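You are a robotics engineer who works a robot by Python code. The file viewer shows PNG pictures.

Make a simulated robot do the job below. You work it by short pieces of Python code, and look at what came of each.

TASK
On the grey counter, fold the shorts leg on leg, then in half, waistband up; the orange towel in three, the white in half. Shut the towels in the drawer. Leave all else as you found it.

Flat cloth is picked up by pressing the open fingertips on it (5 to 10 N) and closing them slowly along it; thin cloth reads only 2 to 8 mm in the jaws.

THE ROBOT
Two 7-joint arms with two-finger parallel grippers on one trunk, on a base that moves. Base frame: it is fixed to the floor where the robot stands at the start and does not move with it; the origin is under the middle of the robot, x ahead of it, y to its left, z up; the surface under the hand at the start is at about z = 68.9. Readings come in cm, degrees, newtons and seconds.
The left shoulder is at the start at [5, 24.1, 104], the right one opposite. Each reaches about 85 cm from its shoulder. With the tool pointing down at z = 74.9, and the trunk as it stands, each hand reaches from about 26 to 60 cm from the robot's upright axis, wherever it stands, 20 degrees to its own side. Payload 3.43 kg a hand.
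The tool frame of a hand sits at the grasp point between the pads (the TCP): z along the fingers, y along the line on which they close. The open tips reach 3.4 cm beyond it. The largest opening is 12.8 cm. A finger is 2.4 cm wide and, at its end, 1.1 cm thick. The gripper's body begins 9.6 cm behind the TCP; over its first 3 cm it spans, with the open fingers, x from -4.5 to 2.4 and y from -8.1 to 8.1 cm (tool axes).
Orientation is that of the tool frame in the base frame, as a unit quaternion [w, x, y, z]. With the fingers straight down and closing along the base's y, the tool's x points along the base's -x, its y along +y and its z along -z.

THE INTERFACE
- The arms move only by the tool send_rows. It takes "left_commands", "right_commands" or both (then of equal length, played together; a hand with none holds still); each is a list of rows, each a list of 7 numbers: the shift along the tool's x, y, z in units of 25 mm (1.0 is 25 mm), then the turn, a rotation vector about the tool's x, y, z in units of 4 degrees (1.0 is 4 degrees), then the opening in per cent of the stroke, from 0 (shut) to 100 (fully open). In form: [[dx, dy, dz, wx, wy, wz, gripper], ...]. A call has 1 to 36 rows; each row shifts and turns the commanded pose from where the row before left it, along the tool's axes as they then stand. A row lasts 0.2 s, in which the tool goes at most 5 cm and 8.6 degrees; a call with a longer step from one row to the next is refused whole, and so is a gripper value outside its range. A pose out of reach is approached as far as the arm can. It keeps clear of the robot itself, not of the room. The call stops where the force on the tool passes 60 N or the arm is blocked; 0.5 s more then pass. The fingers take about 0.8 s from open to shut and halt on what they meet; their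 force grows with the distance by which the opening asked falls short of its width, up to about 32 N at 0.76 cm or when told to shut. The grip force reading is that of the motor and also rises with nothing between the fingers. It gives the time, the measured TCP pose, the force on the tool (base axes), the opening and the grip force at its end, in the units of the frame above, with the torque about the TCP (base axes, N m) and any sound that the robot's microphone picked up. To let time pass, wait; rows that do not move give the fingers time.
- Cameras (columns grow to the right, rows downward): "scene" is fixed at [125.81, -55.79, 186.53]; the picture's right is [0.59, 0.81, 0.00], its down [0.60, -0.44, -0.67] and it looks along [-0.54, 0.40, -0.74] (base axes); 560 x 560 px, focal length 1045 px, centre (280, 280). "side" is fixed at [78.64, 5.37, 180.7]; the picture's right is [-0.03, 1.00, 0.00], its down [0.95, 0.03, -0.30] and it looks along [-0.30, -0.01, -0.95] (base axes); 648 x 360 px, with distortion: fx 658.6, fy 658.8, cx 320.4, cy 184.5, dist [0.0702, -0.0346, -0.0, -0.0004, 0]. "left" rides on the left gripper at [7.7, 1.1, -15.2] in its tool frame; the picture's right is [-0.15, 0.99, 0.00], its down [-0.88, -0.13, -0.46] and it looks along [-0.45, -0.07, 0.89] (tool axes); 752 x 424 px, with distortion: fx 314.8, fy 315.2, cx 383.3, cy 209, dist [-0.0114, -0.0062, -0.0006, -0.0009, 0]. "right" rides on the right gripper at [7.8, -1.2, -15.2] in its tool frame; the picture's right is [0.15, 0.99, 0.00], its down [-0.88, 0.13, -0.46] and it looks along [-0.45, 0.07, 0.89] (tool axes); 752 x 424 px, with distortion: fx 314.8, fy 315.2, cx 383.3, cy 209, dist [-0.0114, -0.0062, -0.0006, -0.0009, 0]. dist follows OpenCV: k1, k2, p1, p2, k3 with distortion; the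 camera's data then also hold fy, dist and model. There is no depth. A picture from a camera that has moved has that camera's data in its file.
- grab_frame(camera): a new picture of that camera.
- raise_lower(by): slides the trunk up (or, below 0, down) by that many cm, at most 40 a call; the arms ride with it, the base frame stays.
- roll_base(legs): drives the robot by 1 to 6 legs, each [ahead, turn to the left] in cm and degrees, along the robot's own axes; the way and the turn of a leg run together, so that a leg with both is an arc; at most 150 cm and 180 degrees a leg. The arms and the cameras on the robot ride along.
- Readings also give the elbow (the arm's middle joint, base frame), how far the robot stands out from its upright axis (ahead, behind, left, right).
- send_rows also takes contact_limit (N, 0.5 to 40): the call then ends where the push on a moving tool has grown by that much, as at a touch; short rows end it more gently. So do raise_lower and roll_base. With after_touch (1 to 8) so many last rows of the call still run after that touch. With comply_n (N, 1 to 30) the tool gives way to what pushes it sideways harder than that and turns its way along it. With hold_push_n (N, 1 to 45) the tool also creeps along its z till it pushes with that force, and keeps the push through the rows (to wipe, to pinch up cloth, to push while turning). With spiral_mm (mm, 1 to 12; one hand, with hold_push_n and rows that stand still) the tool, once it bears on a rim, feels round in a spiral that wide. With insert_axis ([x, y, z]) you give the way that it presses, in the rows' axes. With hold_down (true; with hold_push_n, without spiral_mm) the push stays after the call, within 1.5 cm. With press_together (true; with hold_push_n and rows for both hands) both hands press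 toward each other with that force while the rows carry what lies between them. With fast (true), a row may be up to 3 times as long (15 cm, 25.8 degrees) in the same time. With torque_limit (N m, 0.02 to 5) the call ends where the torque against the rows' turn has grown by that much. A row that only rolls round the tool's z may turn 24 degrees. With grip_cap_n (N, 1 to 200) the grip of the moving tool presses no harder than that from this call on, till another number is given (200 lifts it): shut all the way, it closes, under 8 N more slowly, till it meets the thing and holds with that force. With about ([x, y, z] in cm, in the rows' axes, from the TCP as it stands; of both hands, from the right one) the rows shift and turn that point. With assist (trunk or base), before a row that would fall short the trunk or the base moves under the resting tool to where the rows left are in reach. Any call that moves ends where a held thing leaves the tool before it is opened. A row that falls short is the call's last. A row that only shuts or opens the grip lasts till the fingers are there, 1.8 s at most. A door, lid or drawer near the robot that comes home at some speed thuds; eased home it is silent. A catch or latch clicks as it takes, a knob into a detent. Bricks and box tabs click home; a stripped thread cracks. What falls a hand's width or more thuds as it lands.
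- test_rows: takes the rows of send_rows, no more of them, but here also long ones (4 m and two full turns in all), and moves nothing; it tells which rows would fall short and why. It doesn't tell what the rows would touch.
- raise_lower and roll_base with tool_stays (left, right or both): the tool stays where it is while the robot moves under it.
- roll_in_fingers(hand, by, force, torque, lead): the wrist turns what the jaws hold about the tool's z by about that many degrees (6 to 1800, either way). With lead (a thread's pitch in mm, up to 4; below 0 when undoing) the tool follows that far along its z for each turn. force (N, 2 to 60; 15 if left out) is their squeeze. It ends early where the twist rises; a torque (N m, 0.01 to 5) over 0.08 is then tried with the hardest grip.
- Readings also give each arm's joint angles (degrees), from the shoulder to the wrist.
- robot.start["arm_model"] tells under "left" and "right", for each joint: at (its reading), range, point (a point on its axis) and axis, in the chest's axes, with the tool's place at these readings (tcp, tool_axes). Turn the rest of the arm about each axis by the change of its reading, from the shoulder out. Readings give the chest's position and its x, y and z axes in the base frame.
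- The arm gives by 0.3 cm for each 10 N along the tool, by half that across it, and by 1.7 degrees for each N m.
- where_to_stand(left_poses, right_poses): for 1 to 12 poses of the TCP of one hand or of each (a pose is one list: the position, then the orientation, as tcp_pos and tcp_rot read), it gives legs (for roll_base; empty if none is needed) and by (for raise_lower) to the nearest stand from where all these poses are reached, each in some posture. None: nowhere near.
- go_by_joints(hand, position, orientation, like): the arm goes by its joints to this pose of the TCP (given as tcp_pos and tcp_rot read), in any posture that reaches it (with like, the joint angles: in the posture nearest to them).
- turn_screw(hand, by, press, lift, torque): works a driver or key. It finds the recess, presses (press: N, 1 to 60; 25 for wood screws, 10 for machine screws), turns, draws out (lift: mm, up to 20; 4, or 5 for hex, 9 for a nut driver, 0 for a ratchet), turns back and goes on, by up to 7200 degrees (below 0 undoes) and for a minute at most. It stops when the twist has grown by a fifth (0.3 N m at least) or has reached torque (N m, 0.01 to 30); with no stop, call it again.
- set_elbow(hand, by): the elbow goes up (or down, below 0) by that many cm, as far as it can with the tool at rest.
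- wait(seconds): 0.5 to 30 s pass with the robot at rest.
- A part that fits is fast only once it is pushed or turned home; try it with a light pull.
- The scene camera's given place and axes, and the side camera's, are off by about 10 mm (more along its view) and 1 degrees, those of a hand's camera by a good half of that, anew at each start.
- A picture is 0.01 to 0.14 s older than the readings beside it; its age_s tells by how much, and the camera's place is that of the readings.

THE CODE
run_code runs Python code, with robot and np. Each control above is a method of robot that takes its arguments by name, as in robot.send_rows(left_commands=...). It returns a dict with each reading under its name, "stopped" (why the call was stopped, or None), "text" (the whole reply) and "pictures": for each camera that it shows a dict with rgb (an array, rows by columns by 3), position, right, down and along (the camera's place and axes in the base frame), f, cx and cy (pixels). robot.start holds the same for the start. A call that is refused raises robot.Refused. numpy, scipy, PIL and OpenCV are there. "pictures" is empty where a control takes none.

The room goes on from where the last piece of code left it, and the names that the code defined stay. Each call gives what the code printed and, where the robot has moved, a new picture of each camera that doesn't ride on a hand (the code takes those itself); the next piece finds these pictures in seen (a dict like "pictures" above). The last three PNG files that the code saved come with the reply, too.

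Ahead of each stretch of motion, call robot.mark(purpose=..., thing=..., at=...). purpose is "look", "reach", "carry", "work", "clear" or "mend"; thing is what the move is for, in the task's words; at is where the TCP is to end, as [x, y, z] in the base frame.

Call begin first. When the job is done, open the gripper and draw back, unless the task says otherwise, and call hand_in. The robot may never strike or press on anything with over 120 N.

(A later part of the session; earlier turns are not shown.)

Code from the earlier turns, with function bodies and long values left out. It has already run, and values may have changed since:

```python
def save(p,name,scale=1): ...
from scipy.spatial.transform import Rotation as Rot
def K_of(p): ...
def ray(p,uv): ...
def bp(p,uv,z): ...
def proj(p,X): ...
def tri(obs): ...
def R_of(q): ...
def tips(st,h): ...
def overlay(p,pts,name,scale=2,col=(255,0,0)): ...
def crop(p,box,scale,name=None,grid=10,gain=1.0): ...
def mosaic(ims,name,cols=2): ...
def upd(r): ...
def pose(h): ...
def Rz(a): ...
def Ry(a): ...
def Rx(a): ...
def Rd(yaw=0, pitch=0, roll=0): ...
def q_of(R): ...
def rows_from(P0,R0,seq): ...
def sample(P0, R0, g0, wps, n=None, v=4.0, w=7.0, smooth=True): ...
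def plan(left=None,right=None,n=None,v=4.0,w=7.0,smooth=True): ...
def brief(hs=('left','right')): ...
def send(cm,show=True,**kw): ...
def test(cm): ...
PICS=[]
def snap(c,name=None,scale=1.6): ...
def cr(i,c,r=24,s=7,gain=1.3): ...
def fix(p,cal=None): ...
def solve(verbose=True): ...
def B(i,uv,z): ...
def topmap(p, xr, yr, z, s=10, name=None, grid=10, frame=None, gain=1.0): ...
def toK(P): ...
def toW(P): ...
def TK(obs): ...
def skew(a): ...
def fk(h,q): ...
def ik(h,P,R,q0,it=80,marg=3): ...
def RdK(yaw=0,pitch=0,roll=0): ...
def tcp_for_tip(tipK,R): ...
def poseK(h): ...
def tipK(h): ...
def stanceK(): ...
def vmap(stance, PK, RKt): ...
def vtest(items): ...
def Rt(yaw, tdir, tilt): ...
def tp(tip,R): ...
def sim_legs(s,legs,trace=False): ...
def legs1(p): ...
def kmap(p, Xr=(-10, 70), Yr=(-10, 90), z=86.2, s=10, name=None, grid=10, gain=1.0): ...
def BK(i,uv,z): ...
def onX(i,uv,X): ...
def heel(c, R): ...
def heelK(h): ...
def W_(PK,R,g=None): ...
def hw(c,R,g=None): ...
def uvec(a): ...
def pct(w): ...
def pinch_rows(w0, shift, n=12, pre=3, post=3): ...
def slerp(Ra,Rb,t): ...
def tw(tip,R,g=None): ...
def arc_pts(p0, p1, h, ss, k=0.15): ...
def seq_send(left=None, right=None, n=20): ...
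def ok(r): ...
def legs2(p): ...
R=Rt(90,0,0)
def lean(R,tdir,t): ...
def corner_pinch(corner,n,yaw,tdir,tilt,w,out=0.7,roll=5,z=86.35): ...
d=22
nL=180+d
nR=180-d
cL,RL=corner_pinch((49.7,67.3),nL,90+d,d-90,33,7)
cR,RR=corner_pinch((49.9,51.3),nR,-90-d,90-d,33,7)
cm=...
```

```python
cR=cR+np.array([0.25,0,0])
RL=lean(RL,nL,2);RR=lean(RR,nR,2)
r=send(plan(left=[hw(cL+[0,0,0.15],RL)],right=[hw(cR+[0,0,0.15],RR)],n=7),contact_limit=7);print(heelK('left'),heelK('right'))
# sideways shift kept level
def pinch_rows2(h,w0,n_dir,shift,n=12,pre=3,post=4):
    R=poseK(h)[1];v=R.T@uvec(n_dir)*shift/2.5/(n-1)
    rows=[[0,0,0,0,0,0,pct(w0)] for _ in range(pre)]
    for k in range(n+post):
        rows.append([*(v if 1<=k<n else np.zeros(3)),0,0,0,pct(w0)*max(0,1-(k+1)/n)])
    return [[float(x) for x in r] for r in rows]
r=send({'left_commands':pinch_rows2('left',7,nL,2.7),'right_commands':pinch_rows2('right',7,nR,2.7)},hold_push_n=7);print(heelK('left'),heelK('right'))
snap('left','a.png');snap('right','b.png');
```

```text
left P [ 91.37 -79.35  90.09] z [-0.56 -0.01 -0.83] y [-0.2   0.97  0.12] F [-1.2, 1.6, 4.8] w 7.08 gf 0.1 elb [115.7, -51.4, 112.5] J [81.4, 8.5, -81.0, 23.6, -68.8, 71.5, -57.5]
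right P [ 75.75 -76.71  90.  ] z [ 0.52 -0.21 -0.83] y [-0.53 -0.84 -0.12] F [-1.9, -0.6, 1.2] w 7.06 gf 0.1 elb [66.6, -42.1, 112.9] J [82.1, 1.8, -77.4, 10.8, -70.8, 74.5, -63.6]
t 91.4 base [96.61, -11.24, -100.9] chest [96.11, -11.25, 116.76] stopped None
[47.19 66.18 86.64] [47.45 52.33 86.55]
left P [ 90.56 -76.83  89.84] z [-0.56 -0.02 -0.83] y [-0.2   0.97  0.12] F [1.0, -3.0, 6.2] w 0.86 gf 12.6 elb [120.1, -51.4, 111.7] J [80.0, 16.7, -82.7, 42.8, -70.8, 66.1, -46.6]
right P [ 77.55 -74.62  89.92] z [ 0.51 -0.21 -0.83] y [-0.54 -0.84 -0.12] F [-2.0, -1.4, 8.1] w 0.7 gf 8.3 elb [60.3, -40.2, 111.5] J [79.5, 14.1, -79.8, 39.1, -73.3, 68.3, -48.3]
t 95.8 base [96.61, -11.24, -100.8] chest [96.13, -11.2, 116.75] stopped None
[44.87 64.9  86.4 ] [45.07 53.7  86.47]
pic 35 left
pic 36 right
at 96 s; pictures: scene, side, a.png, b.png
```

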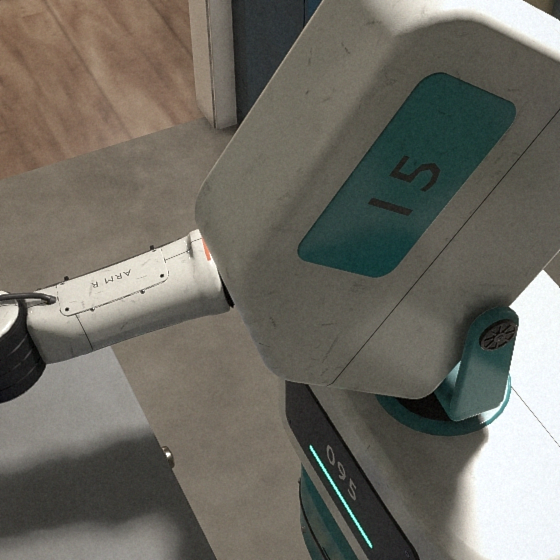

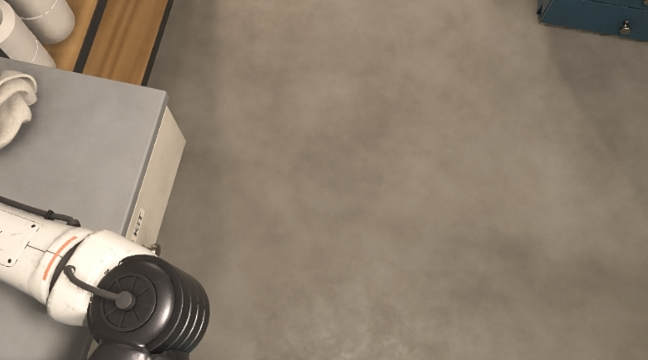

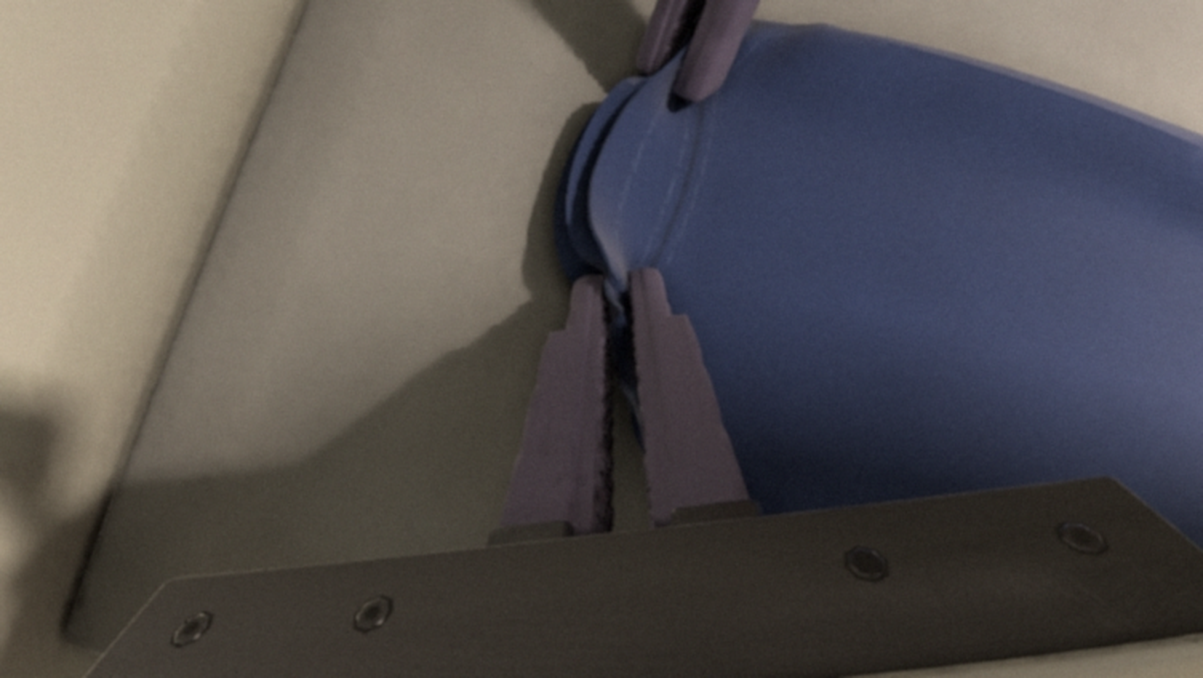

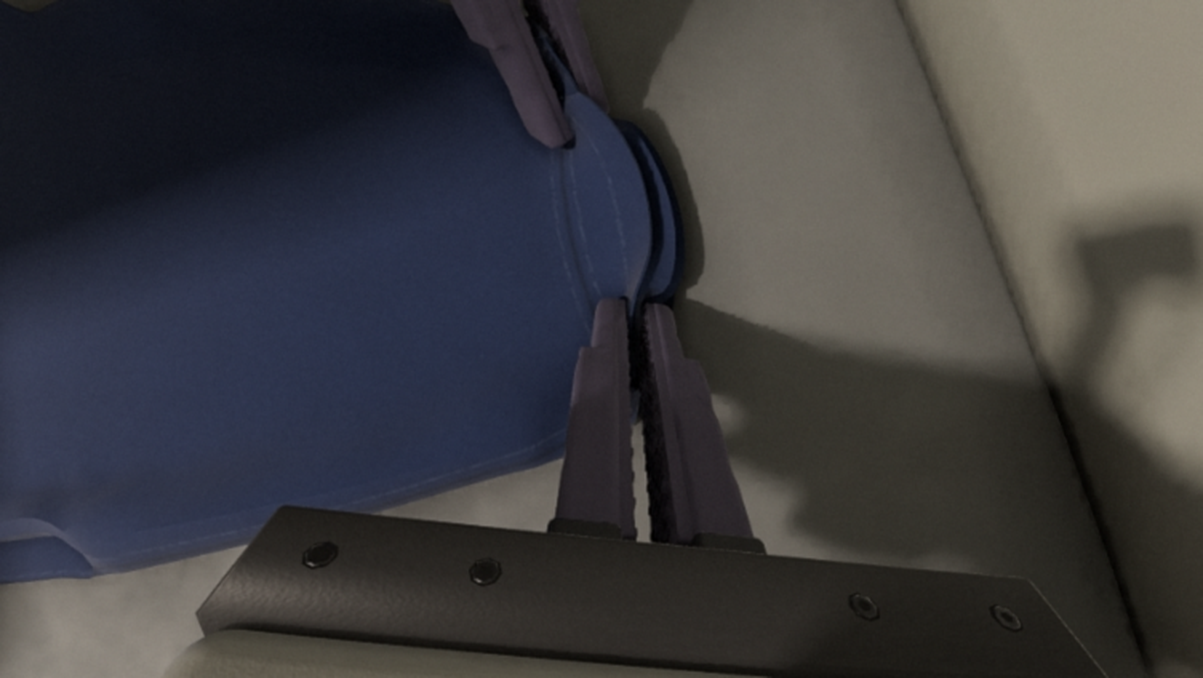

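```python
L0=tipK('left');R0=tipK('right');print(L0,R0)
RLm=Rt(95,-80,30);RRm=Rt(-95,80,30)
pts=[(-1.2,3.5),(-3.5,7.5),(-6.5,11.2),(-10,14.3),(-14,16.2)]
cm=seq_send(left=[tw(L0+[dx,0.1*k,dz],slerp(RL,RLm,(k+1)/5),0) for k,(dx,dz) in enumerate(pts)],right=[tw(R0+[dx,-0.1*k,dz],slerp(RR,RRm,(k+1)/5),0) for k,(dx,dz) in enumerate(pts)],n=14)
if ok(test(cm)):
    robot.mark(purpose='work',thing='shorts',at=list(map(float,toW([8,54,91]))))
    send(cm);print(tipK('left'),tipK('right'))
    snap('left','a.png');snap('right','b.png')
```

```text
[45.31 64.05 87.03] [45.5  54.57 87.09]
14 rows: every row is in reach
left P [ 93.26 -63.19 105.66] z [-0.5   0.01 -0.87] y [ 0.09  1.   -0.04] F [0.4, -0.8, 2.3] w 0.74 gf 9.3 elb [130.7, -49.4, 119.4] J [95.0, 36.8, -80.1, 90.3, -72.7, 76.0, -30.7]
right P [ 79.77 -60.98 105.86] z [ 0.47 -0.17 -0.87] y [-0.28 -0.96  0.04] F [0.3, -1.5, -0.8] w 0.67 gf 6.8 elb [50.4, -34.4, 118.6] J [93.0, 35.6, -77.1, 89.0, -74.3, 77.8, -31.1]
t 99.1 base [96.61, -11.24, -100.9] chest [96.09, -11.32, 116.75] stopped None
[ 31.26  64.4  102.71] [ 31.58  54.08 102.92]
pic 37 left
pic 38 right
at 99 s; pictures: scene, side, a.png, b.png
```

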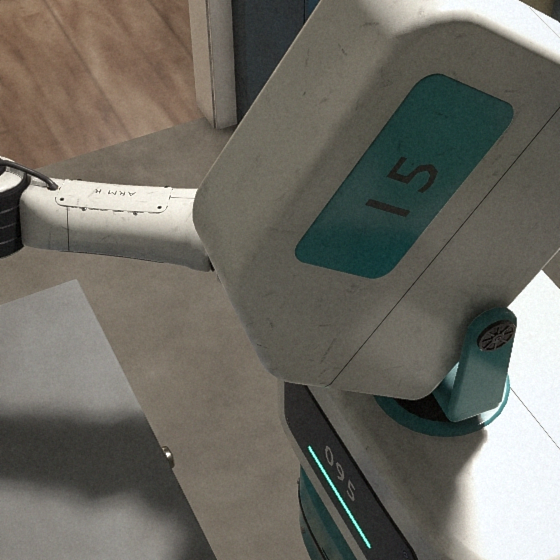

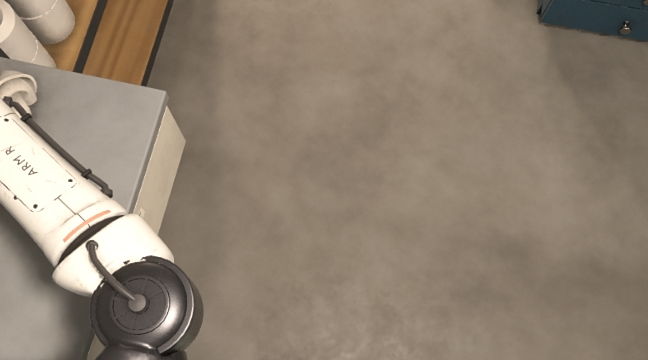

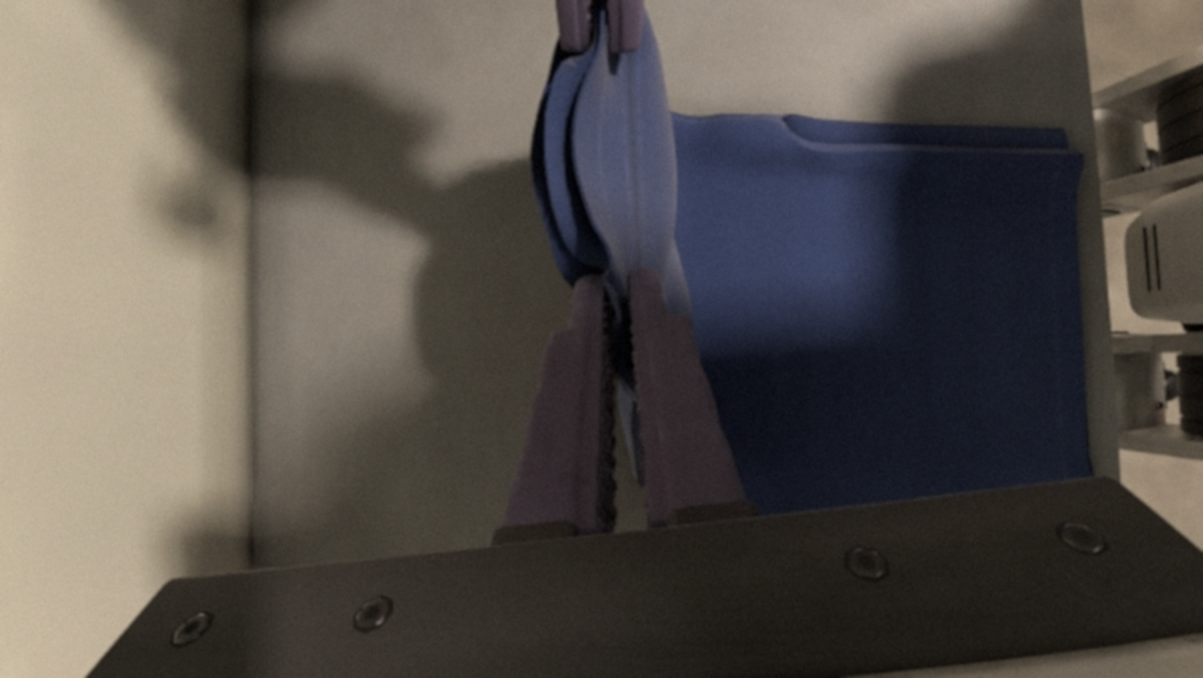

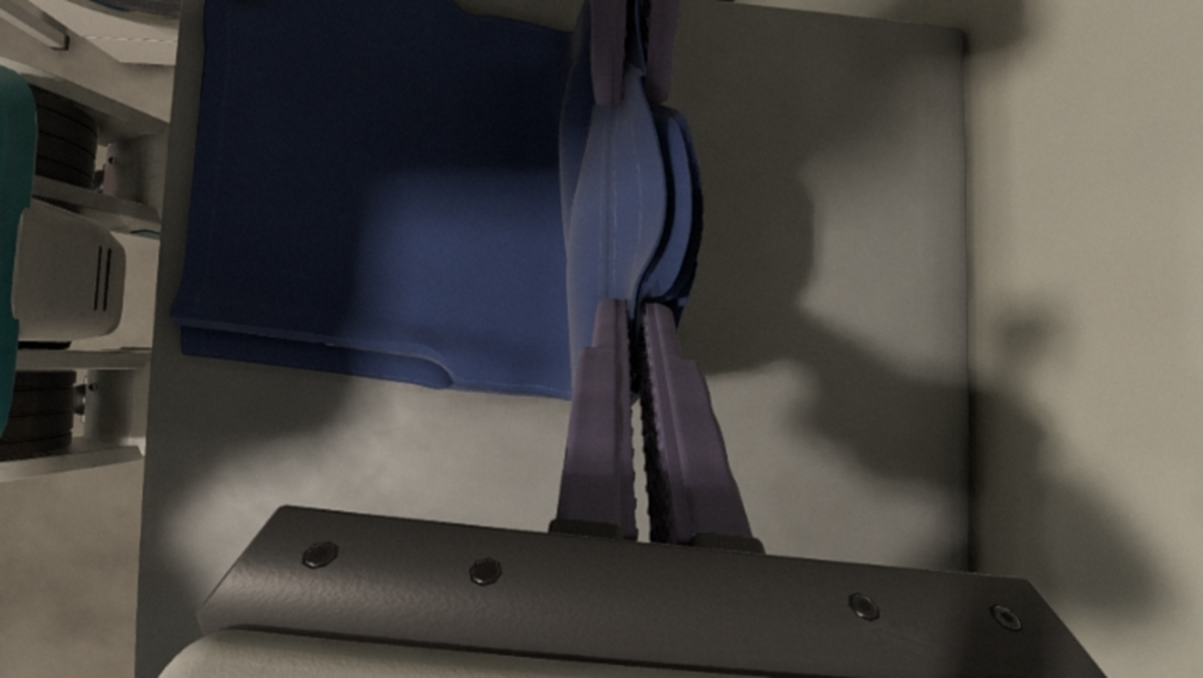

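```python
print('hem',BK(37,np.array((1083,153))/1.6,87),BK(37,np.array((1064,128))/1.6,86.3))
r=upd(robot.roll_base(legs=[[-9,0]]));print(stanceK(),tipK('left'),tipK('right'),r['stopped'])
L1=tipK('left');R1=tipK('right')
RLe=lean(Rt(85,-90,25),0,38);RRe=lean(Rt(-85,90,25),0,38)
pts=[(18.5,100.9),(14.8,98.2),(11.8,95.2),(9.2,92),(7.6,89.0)]
cm=seq_send(left=[tw([x,64.7,z],slerp(RLm,RLe,(k+1)/5),0) for k,(x,z) in enumerate(pts)],right=[tw([x,54.1,z],slerp(RRm,RRe,(k+1)/5),0) for k,(x,z) in enumerate(pts)],n=14)
if ok(test(cm)):
    send(cm);print(tipK('left'),tipK('right'))
    snap('left','a.png');snap('right','b.png')
```

```text
hem [ 1.84 54.46 87.  ] [ 2.37 52.45 86.3 ]
[-29.42  59.93  -0.43] [ 22.51  64.28 102.77] [ 22.75  54.   102.87] None
14 rows: left hand would fall short: row 11, 12, 13, 14 (row 11: joint 4 at its end (1 is at the shoulder); short by 0.9 cm and 2.0 degrees; the last pose is in reach with the trunk moved by 5.0 cm; with assist the robot looks for a place from which the rows are in reach)
right hand would fall short: row 11, 12, 13, 14 (row 11: joint 4 at its end (1 is at the shoulder); short by 0.6 cm and 1.0 degrees; the last pose is in reach with the trunk moved by 5.0 cm; with assist the robot looks for a place from which the rows are in reach)
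at 101 s; pictures: scene, side
```

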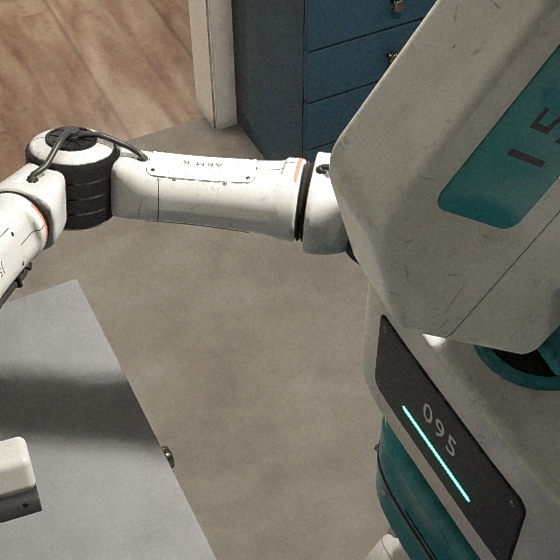

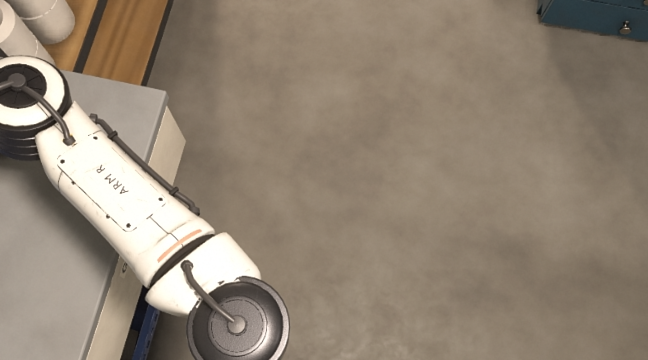

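```python
RLe=lean(Rt(85,-90,25),0,24);RRe=lean(Rt(-85,90,25),0,24)
pts=[(18.5,100.9),(14.8,98.2),(11.8,95.2),(9.2,92),(7.5,88.9)]
cm=seq_send(left=[tw([x,64.7,z],slerp(RLm,RLe,(k+1)/5),0) for k,(x,z) in enumerate(pts)],right=[tw([x,54.1,z],slerp(RRm,RRe,(k+1)/5),0) for k,(x,z) in enumerate(pts)],n=14)
if ok(test(cm)):
    send(cm);print(tipK('left'),tipK('right'))
    snap('left','a.png');snap('right','b.png')
```

```text
14 rows: every row is in reach
left P [ 97.86 -38.8   91.7 ] z [-0.48 -0.29 -0.83] y [ 0.24  0.86 -0.44] F [-0.2, -0.6, 0.1] w 0.74 gf 8.7 elb [138.9, -37.0, 113.0] J [82.4, 50.8, -94.9, 142.7, -127.2, 63.7, -1.0]
right P [ 84.62 -36.35  91.74] z [ 0.35 -0.44 -0.83] y [-0.08 -0.9   0.44] F [0.3, -0.9, 1.3] w 0.65 gf 6.5 elb [47.0, -19.4, 112.2] J [79.9, 50.1, -92.0, 141.8, -126.3, 64.7, -3.2]
t 104.8 base [98.32, -2.63, -101.0] chest [97.77, -2.66, 115.99] stopped None
[ 7.43 64.68 88.89] [ 7.44 54.09 88.92]
pic 39 left
pic 40 right
at 105 s; pictures: scene, side, a.png, b.png
```

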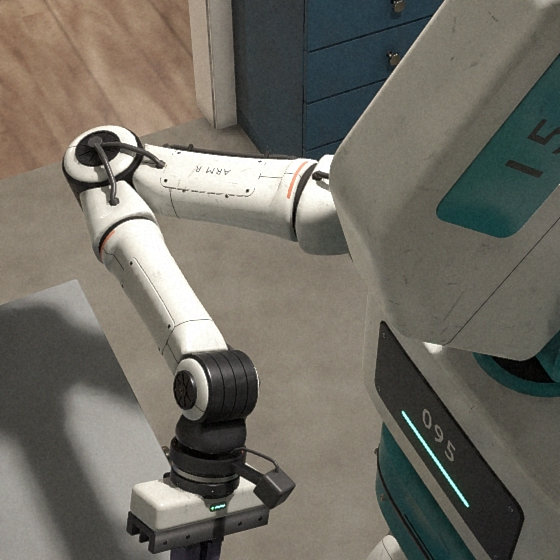

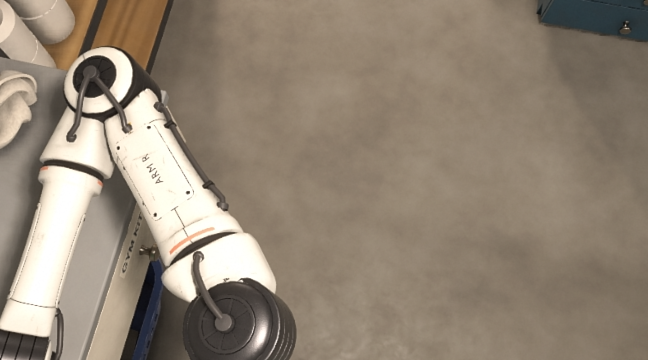

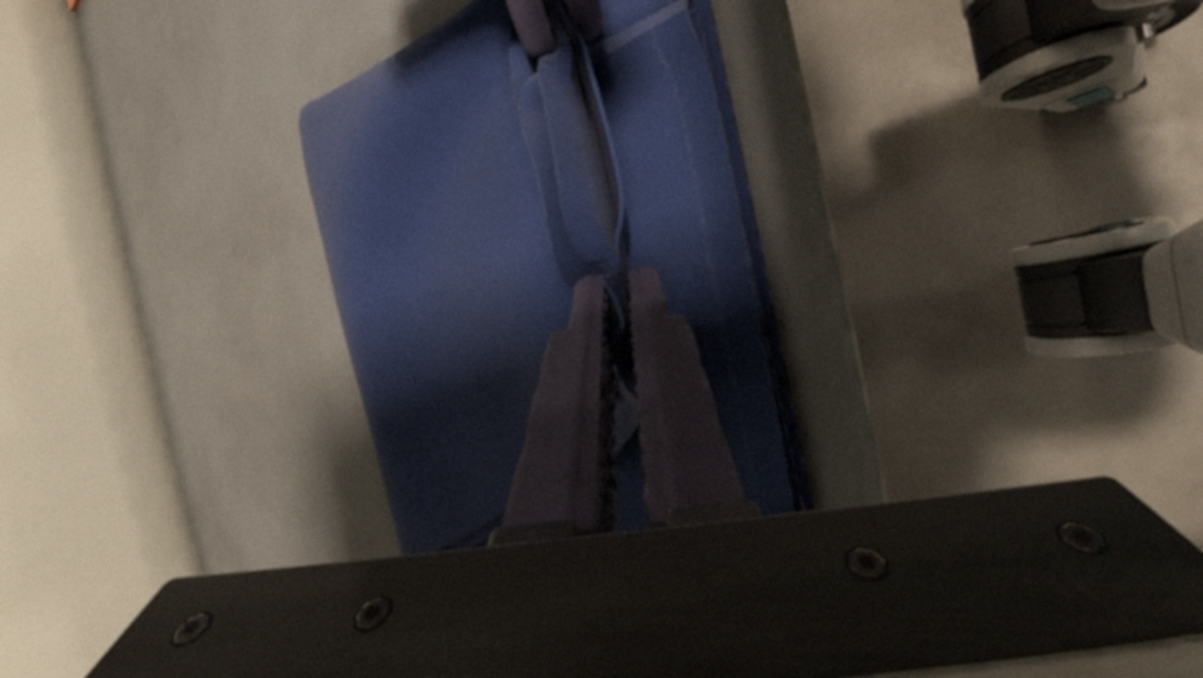

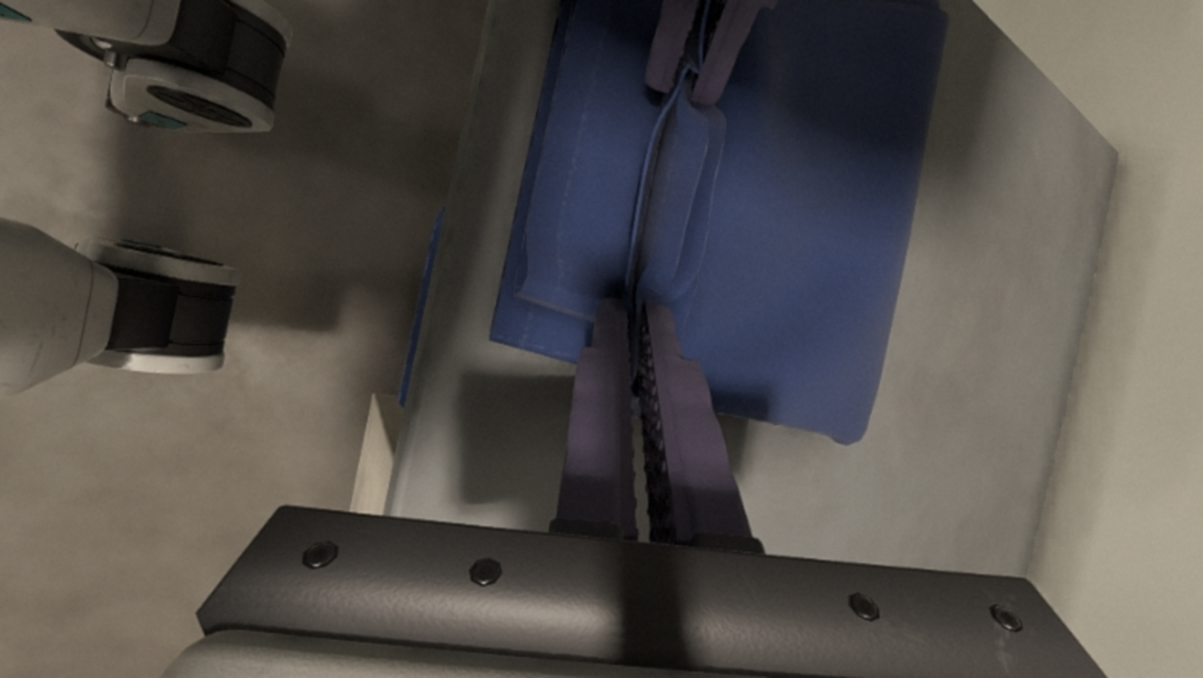

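```python
def trail(T,R,w,dirv):
    # way point with the inner face of the finger on the side dirv at T
    y=R[:,1]*np.sign(R[:,1]@np.array(dirv,float));return tw(np.array(T,float)-y*w/2,R,pct(w))
def side(sg,y0):
    Rb=Rt(sg*88,-sg*90,22)
    W=[([8.0,y0,89.0],lean(Rb,0,14),2.5),([7.8,y0-sg*.4,88.7],lean(Rb,0,4),4.5),([5.6,y0-sg*.9,88.45],Rb,4.8),([3,y0-sg*1.1,88.4],lean(Rb,0,-3),4.8),([0.6,y0-sg*1.1,88.6],lean(Rb,0,-6),4.8),([-1,y0-sg*.5,91],lean(Rb,0,-6),4.8),([2,y0+sg*1.5,96],Rb,4.8),([9,y0+sg*4,102],Rb,4.8)]
    return [trail(T,R,w,[1,0,0]) for T,R,w in W]
cm=seq_send(left=side(1,64.7),right=side(-1,54.1),n=24)
if ok(test(cm)):
    robot.mark(purpose='clear',thing='shorts',at=list(map(float,side(-1,54.1)[-1][0])))
    send(cm);print(tipK('left'),tipK('right'))
    snap('left','a.png');snap('right','b.png')
    mosaic([kmap(PICS[-2],(-5,35),(45,85),87.4,16,None,5,1.5),kmap(PICS[-1],(-5,35),(45,85),87.4,16,None,5,1.5)],'c.png')
```

```text
24 rows: every row is in reach
left P [101.72 -40.06 105.15] z [-0.37  0.08 -0.93] y [ 0.22  0.98 -0.01] F [1.2, -0.7, 1.2] w 4.85 gf 0.1 elb [139.1, -36.8, 119.4] J [98.3, 51.3, -77.0, 121.7, -68.3, 82.5, -18.6]
right P [ 80.69 -36.01 105.11] z [ 0.37 -0.07 -0.93] y [-0.15 -0.99  0.01] F [0.3, -1.2, 1.7] w 4.87 gf 0.0 elb [47.1, -19.7, 118.7] J [96.1, 49.6, -74.4, 121.4, -69.6, 83.9, -17.6]
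t 110.0 base [98.32, -2.63, -101.0] chest [97.77, -2.66, 115.93] stopped None
[  6.69  68.85 102.  ] [  6.57  50.   101.96]
pic 41 left
pic 42 right
at 110 s; pictures: scene, side, a.png, b.png, c.png
```

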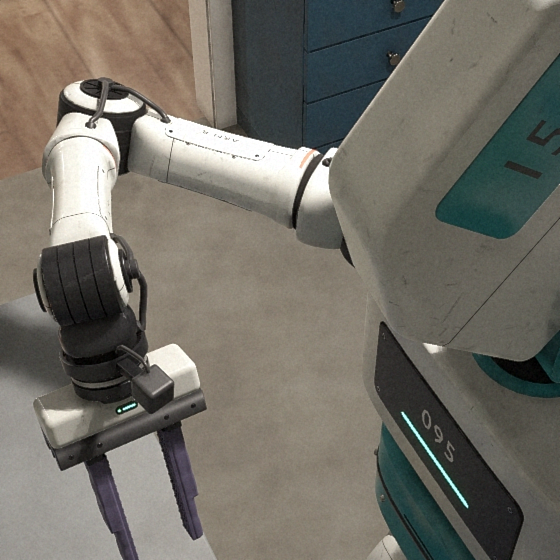

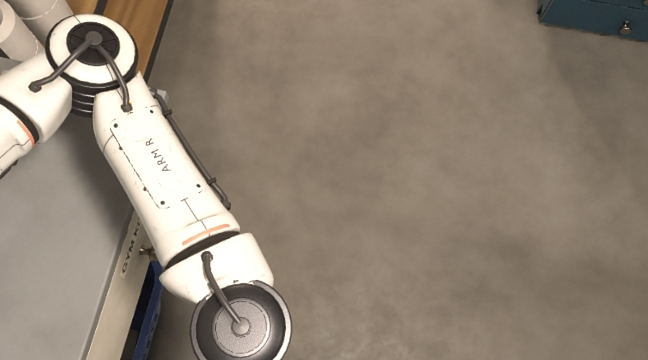

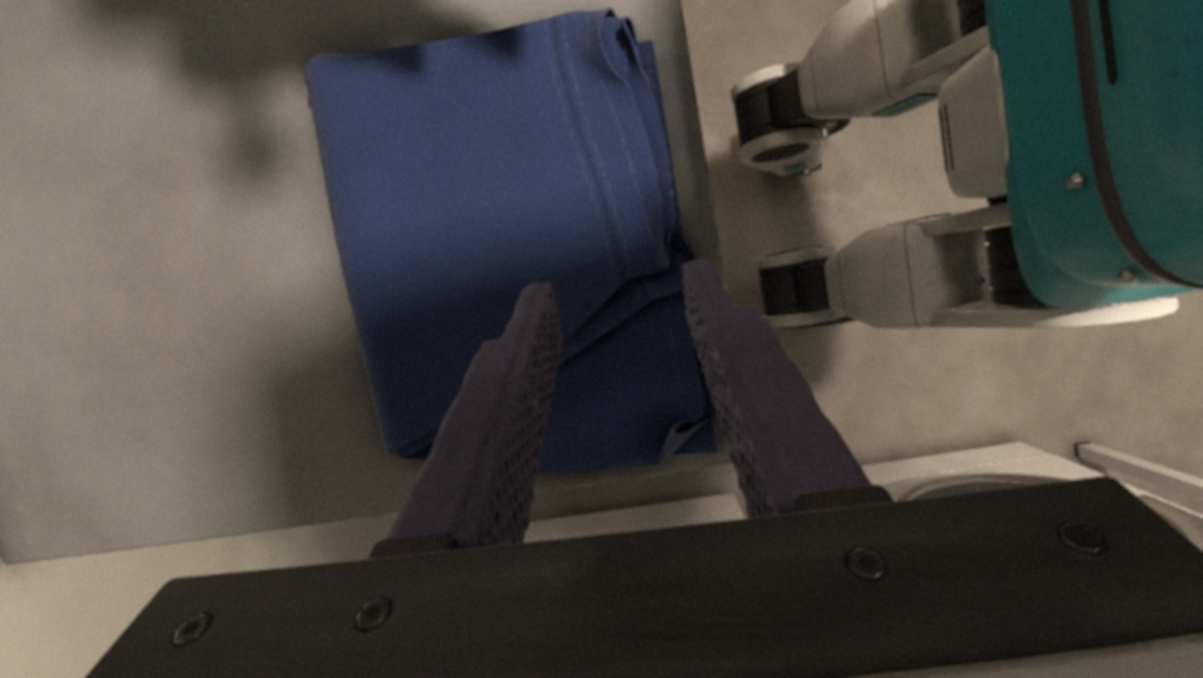

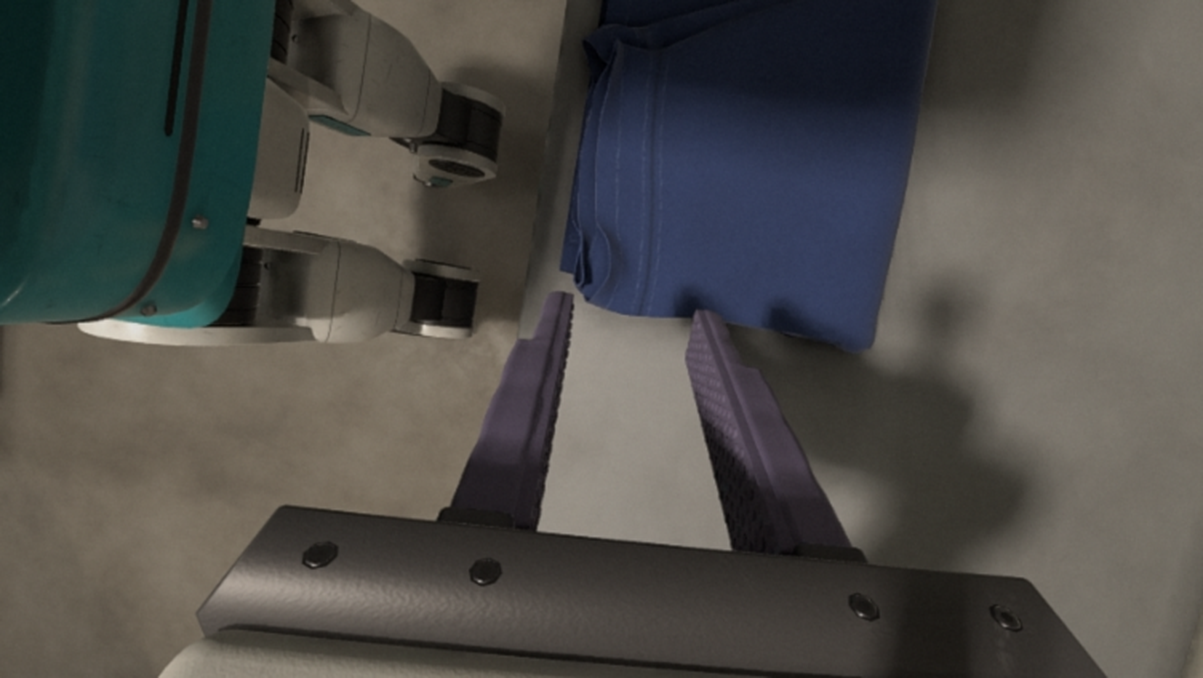

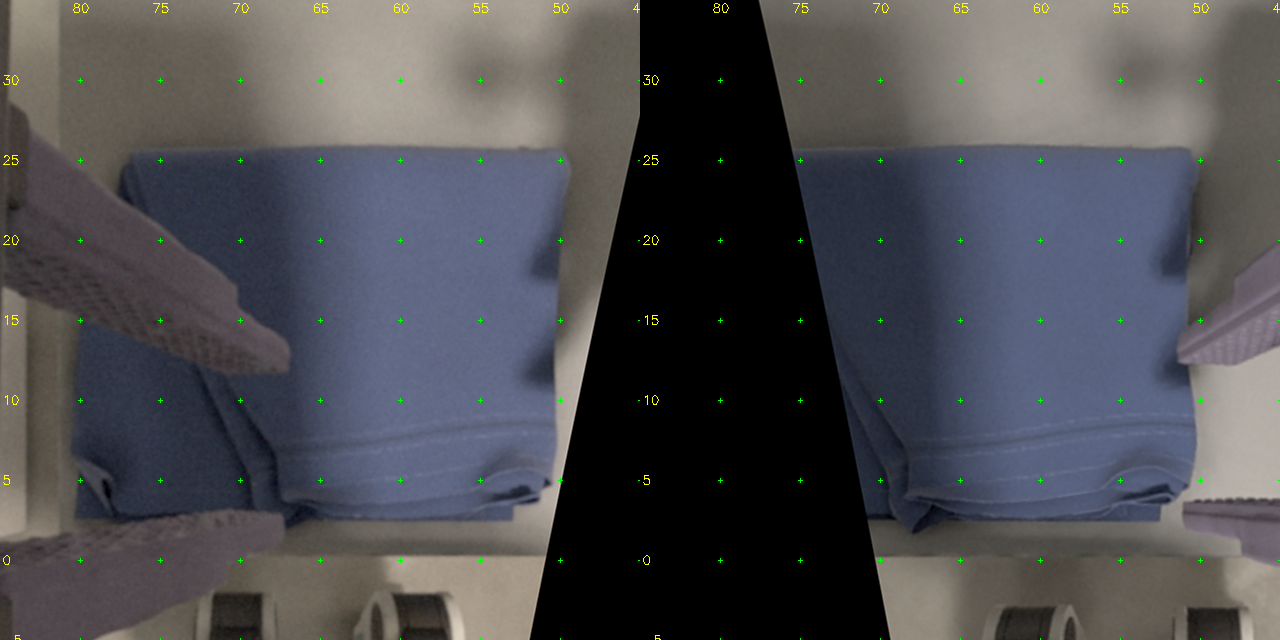

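```python
mosaic([crop(PICS[14],(320,185,470,295),5,None,10,1.4),crop(PICS[14],(235,80,385,190),5,None,10,1.0)],'a.png',1)
mosaic([crop(PICS[18],(0,0,290,240),2.5.__int__()+0,None,20,1.6),crop(PICS[20],(0,30,290,270),2,None,20,1.6)],'b.png',2)
mosaic([crop(PICS[4],(0,0,160,160),4,None,20,1.2),crop(PICS[8],(240,85,360,205),5,None,20,1.2)],'c.png',2)
```

```text
at 110 s; pictures: a.png, b.png, c.png
```

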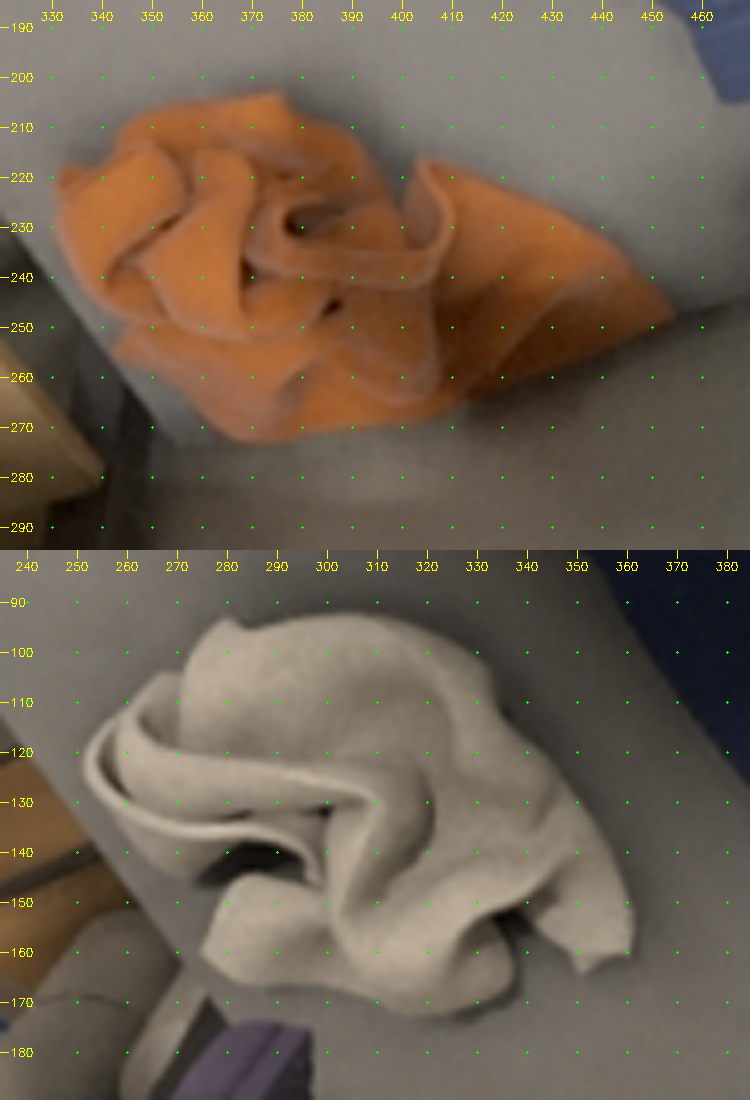

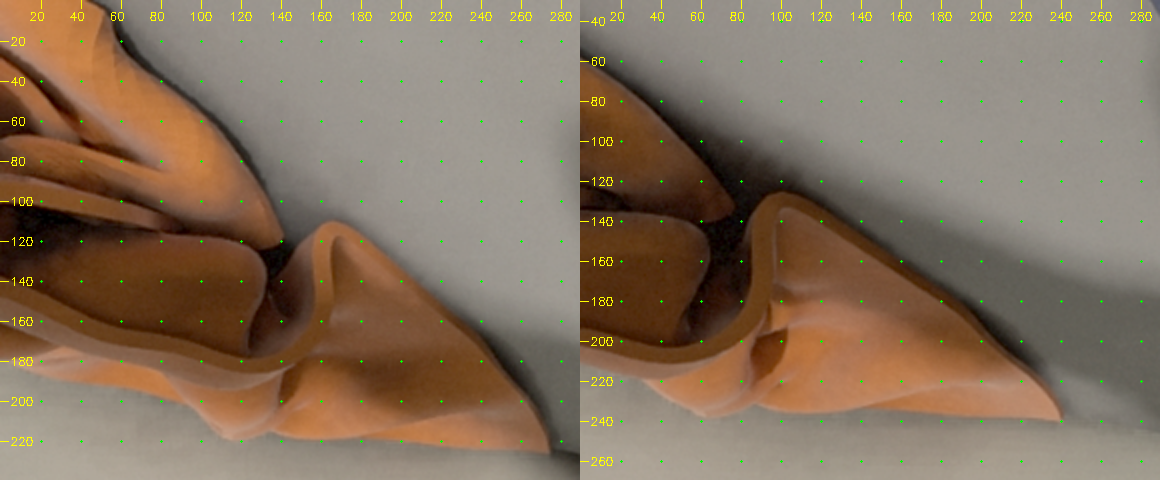

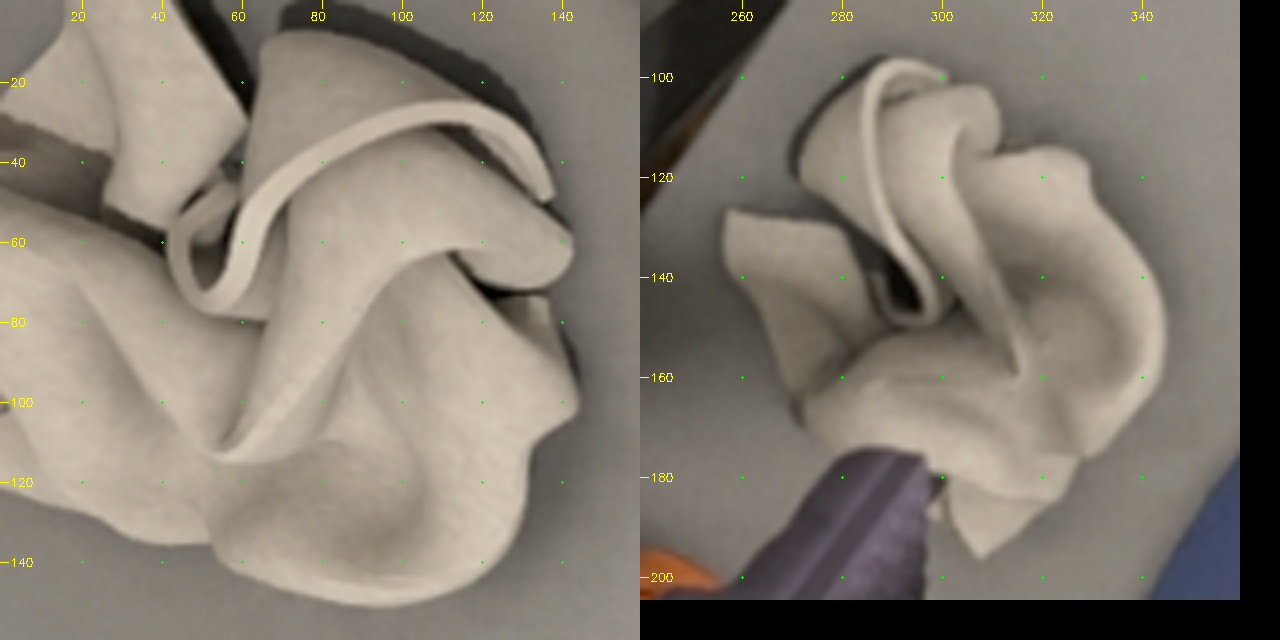

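```python
def TKK(obs):
    X,e=TK(obs);return toK(X),np.abs(e).max()
print('corner',TKK([(14,(454.5,248)),(18,(275,226)),(20,(241,240)),(23,(59,186)),(27,(126,205))]))
print('bend',TKK([(14,(404.5,217)),(18,(166,111)),(20,(99,126))]))
print('top',TKK([(14,(403,241)),(18,(125,183)),(20,(52,209))]))
print('white tips',TKK([(14,(351,164.5)),(8,(307.5,196.5))]),TKK([(4,(137,48)),(8,(301,100)),(14,(268,104))]),TKK([(8,(257,127)),(14,(275,160))]))
crop(PICS[27],(0,120,160,240),7,'a.png',20,1.7)
crop(PICS[23],(0,140,120,220),8,'b.png',20,1.7)
crop(PICS[8],(180,175,300,290),8,'c.png',20,1.5);
```

```text
corner (array([61.5 , 24.87, 86.3 ]), np.float64(0.9))
bend (array([48.82, 17.94, 86.33]), np.float64(1.1))
top (array([51.18, 16.76, 90.61]), np.float64(2.6))
white tips (array([31.37, 15.39, 90.56]), np.float64(2.1)) (array([19.55,  5.35, 85.07]), np.float64(4.9)) (array([27.17,  2.27, 87.72]), np.float64(0.3))
at 110 s; pictures: a.png, b.png, c.png
```

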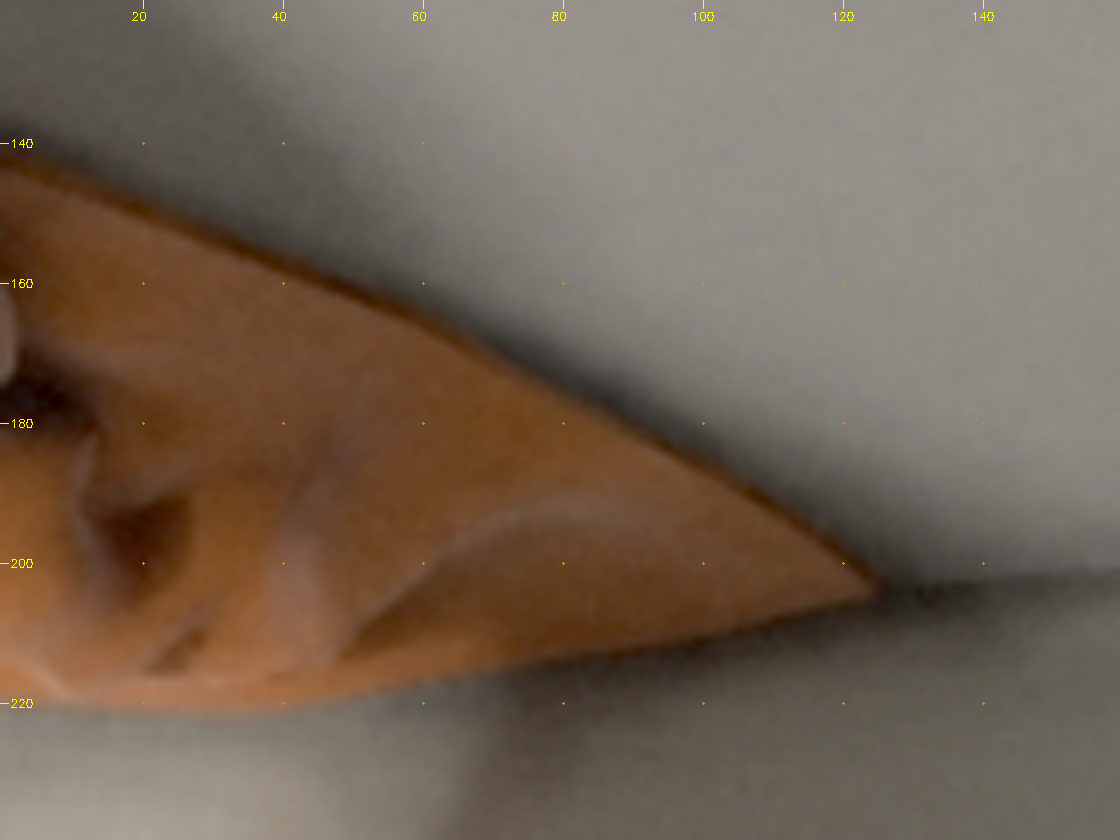

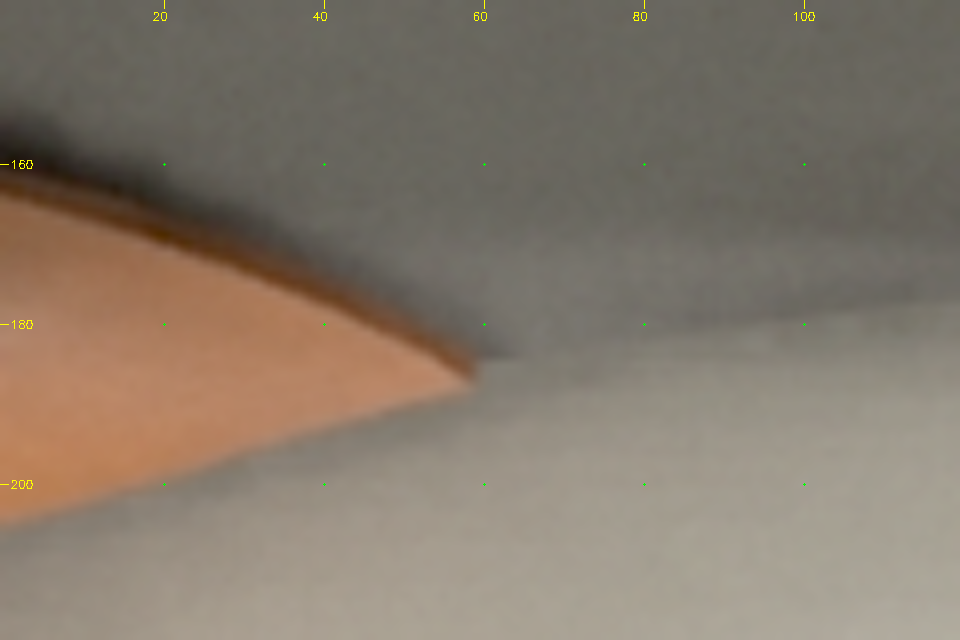

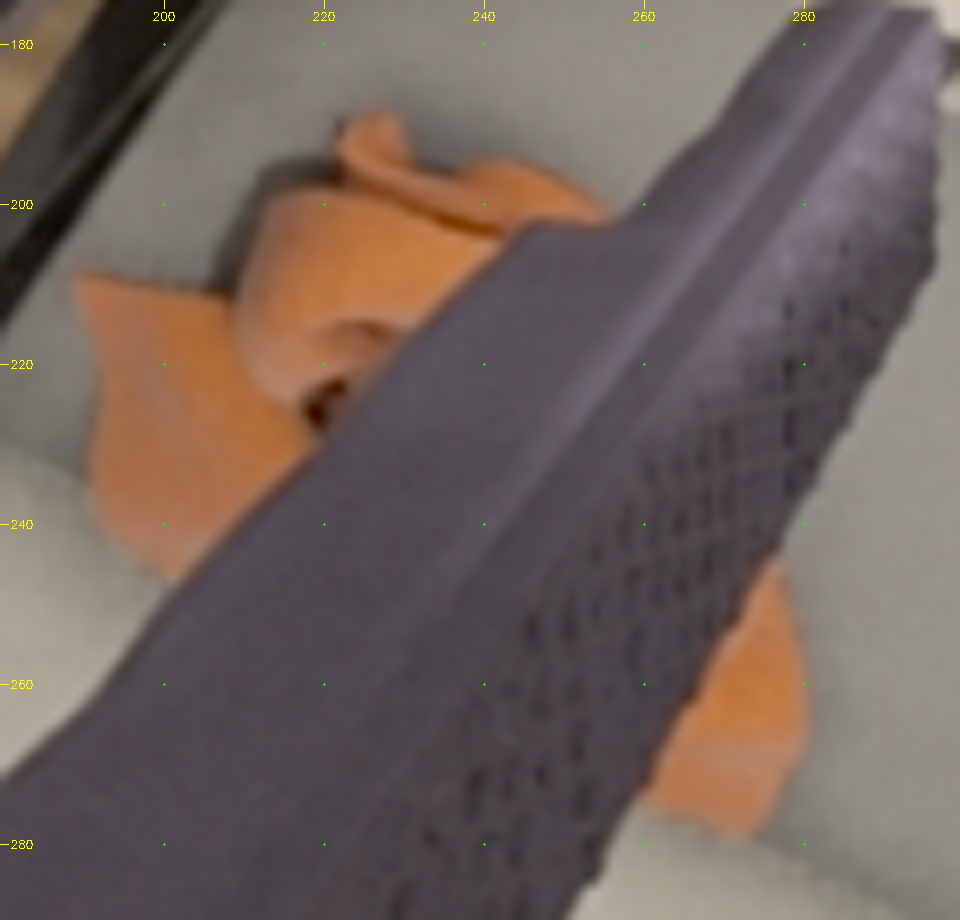

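```python
s5=(-23,33,-35)
R=Rt(75,0,0)
wl=[tw([8,73.5,93],R,pct(0.5)),tw([8,75,87.1],R,0)]
cm=plan(left=wl,v=2.5)
for r_ in cm['left_commands']: r_[6]=0.
robot.mark(purpose='mend',thing='shorts',at=list(map(float,tw([1.5,82,87.4],R)[0])))
if ok(test(cm)):
    send(cm)
    cm=plan(left=[tw([5,78.3,87.05],R),tw([2.5,81,87.15],R),tw([1.2,82.5,88.5],R),tw([4,80,94],R)],v=1.6)
    send(cm)
    snap('left','a.png')
    kmap(PICS[-1],(-5,25),(60,90),86.8,20,'c.png',5,1.5)
```

```text
8 rows: every row is in reach
left P [106.31 -42.19  90.52] z [ 0. -0. -1.] y [0.43 0.9  0.  ] F [0.0, -1.4, 1.4] w 0.0 gf 23.9 elb [136.1, -39.0, 115.8] J [90.1, 44.8, -93.7, 121.7, -92.0, 87.0, -27.7]
t 111.9 base [98.32, -2.63, -101.0] chest [97.77, -2.66, 115.91] stopped None
left P [111.88 -39.21  97.34] z [ 0. -0. -1.] y [0.43 0.9  0.  ] F [1.9, -1.5, 1.4] w 0.0 gf 23.9 elb [141.5, -34.9, 118.7] J [98.1, 57.1, -87.9, 131.3, -81.0, 93.9, -29.9]
t 114.9 base [98.32, -2.63, -101.0] chest [97.77, -2.66, 116.01] stopped None
pic 43 left
at 115 s; pictures: scene, side, a.png, c.png
```

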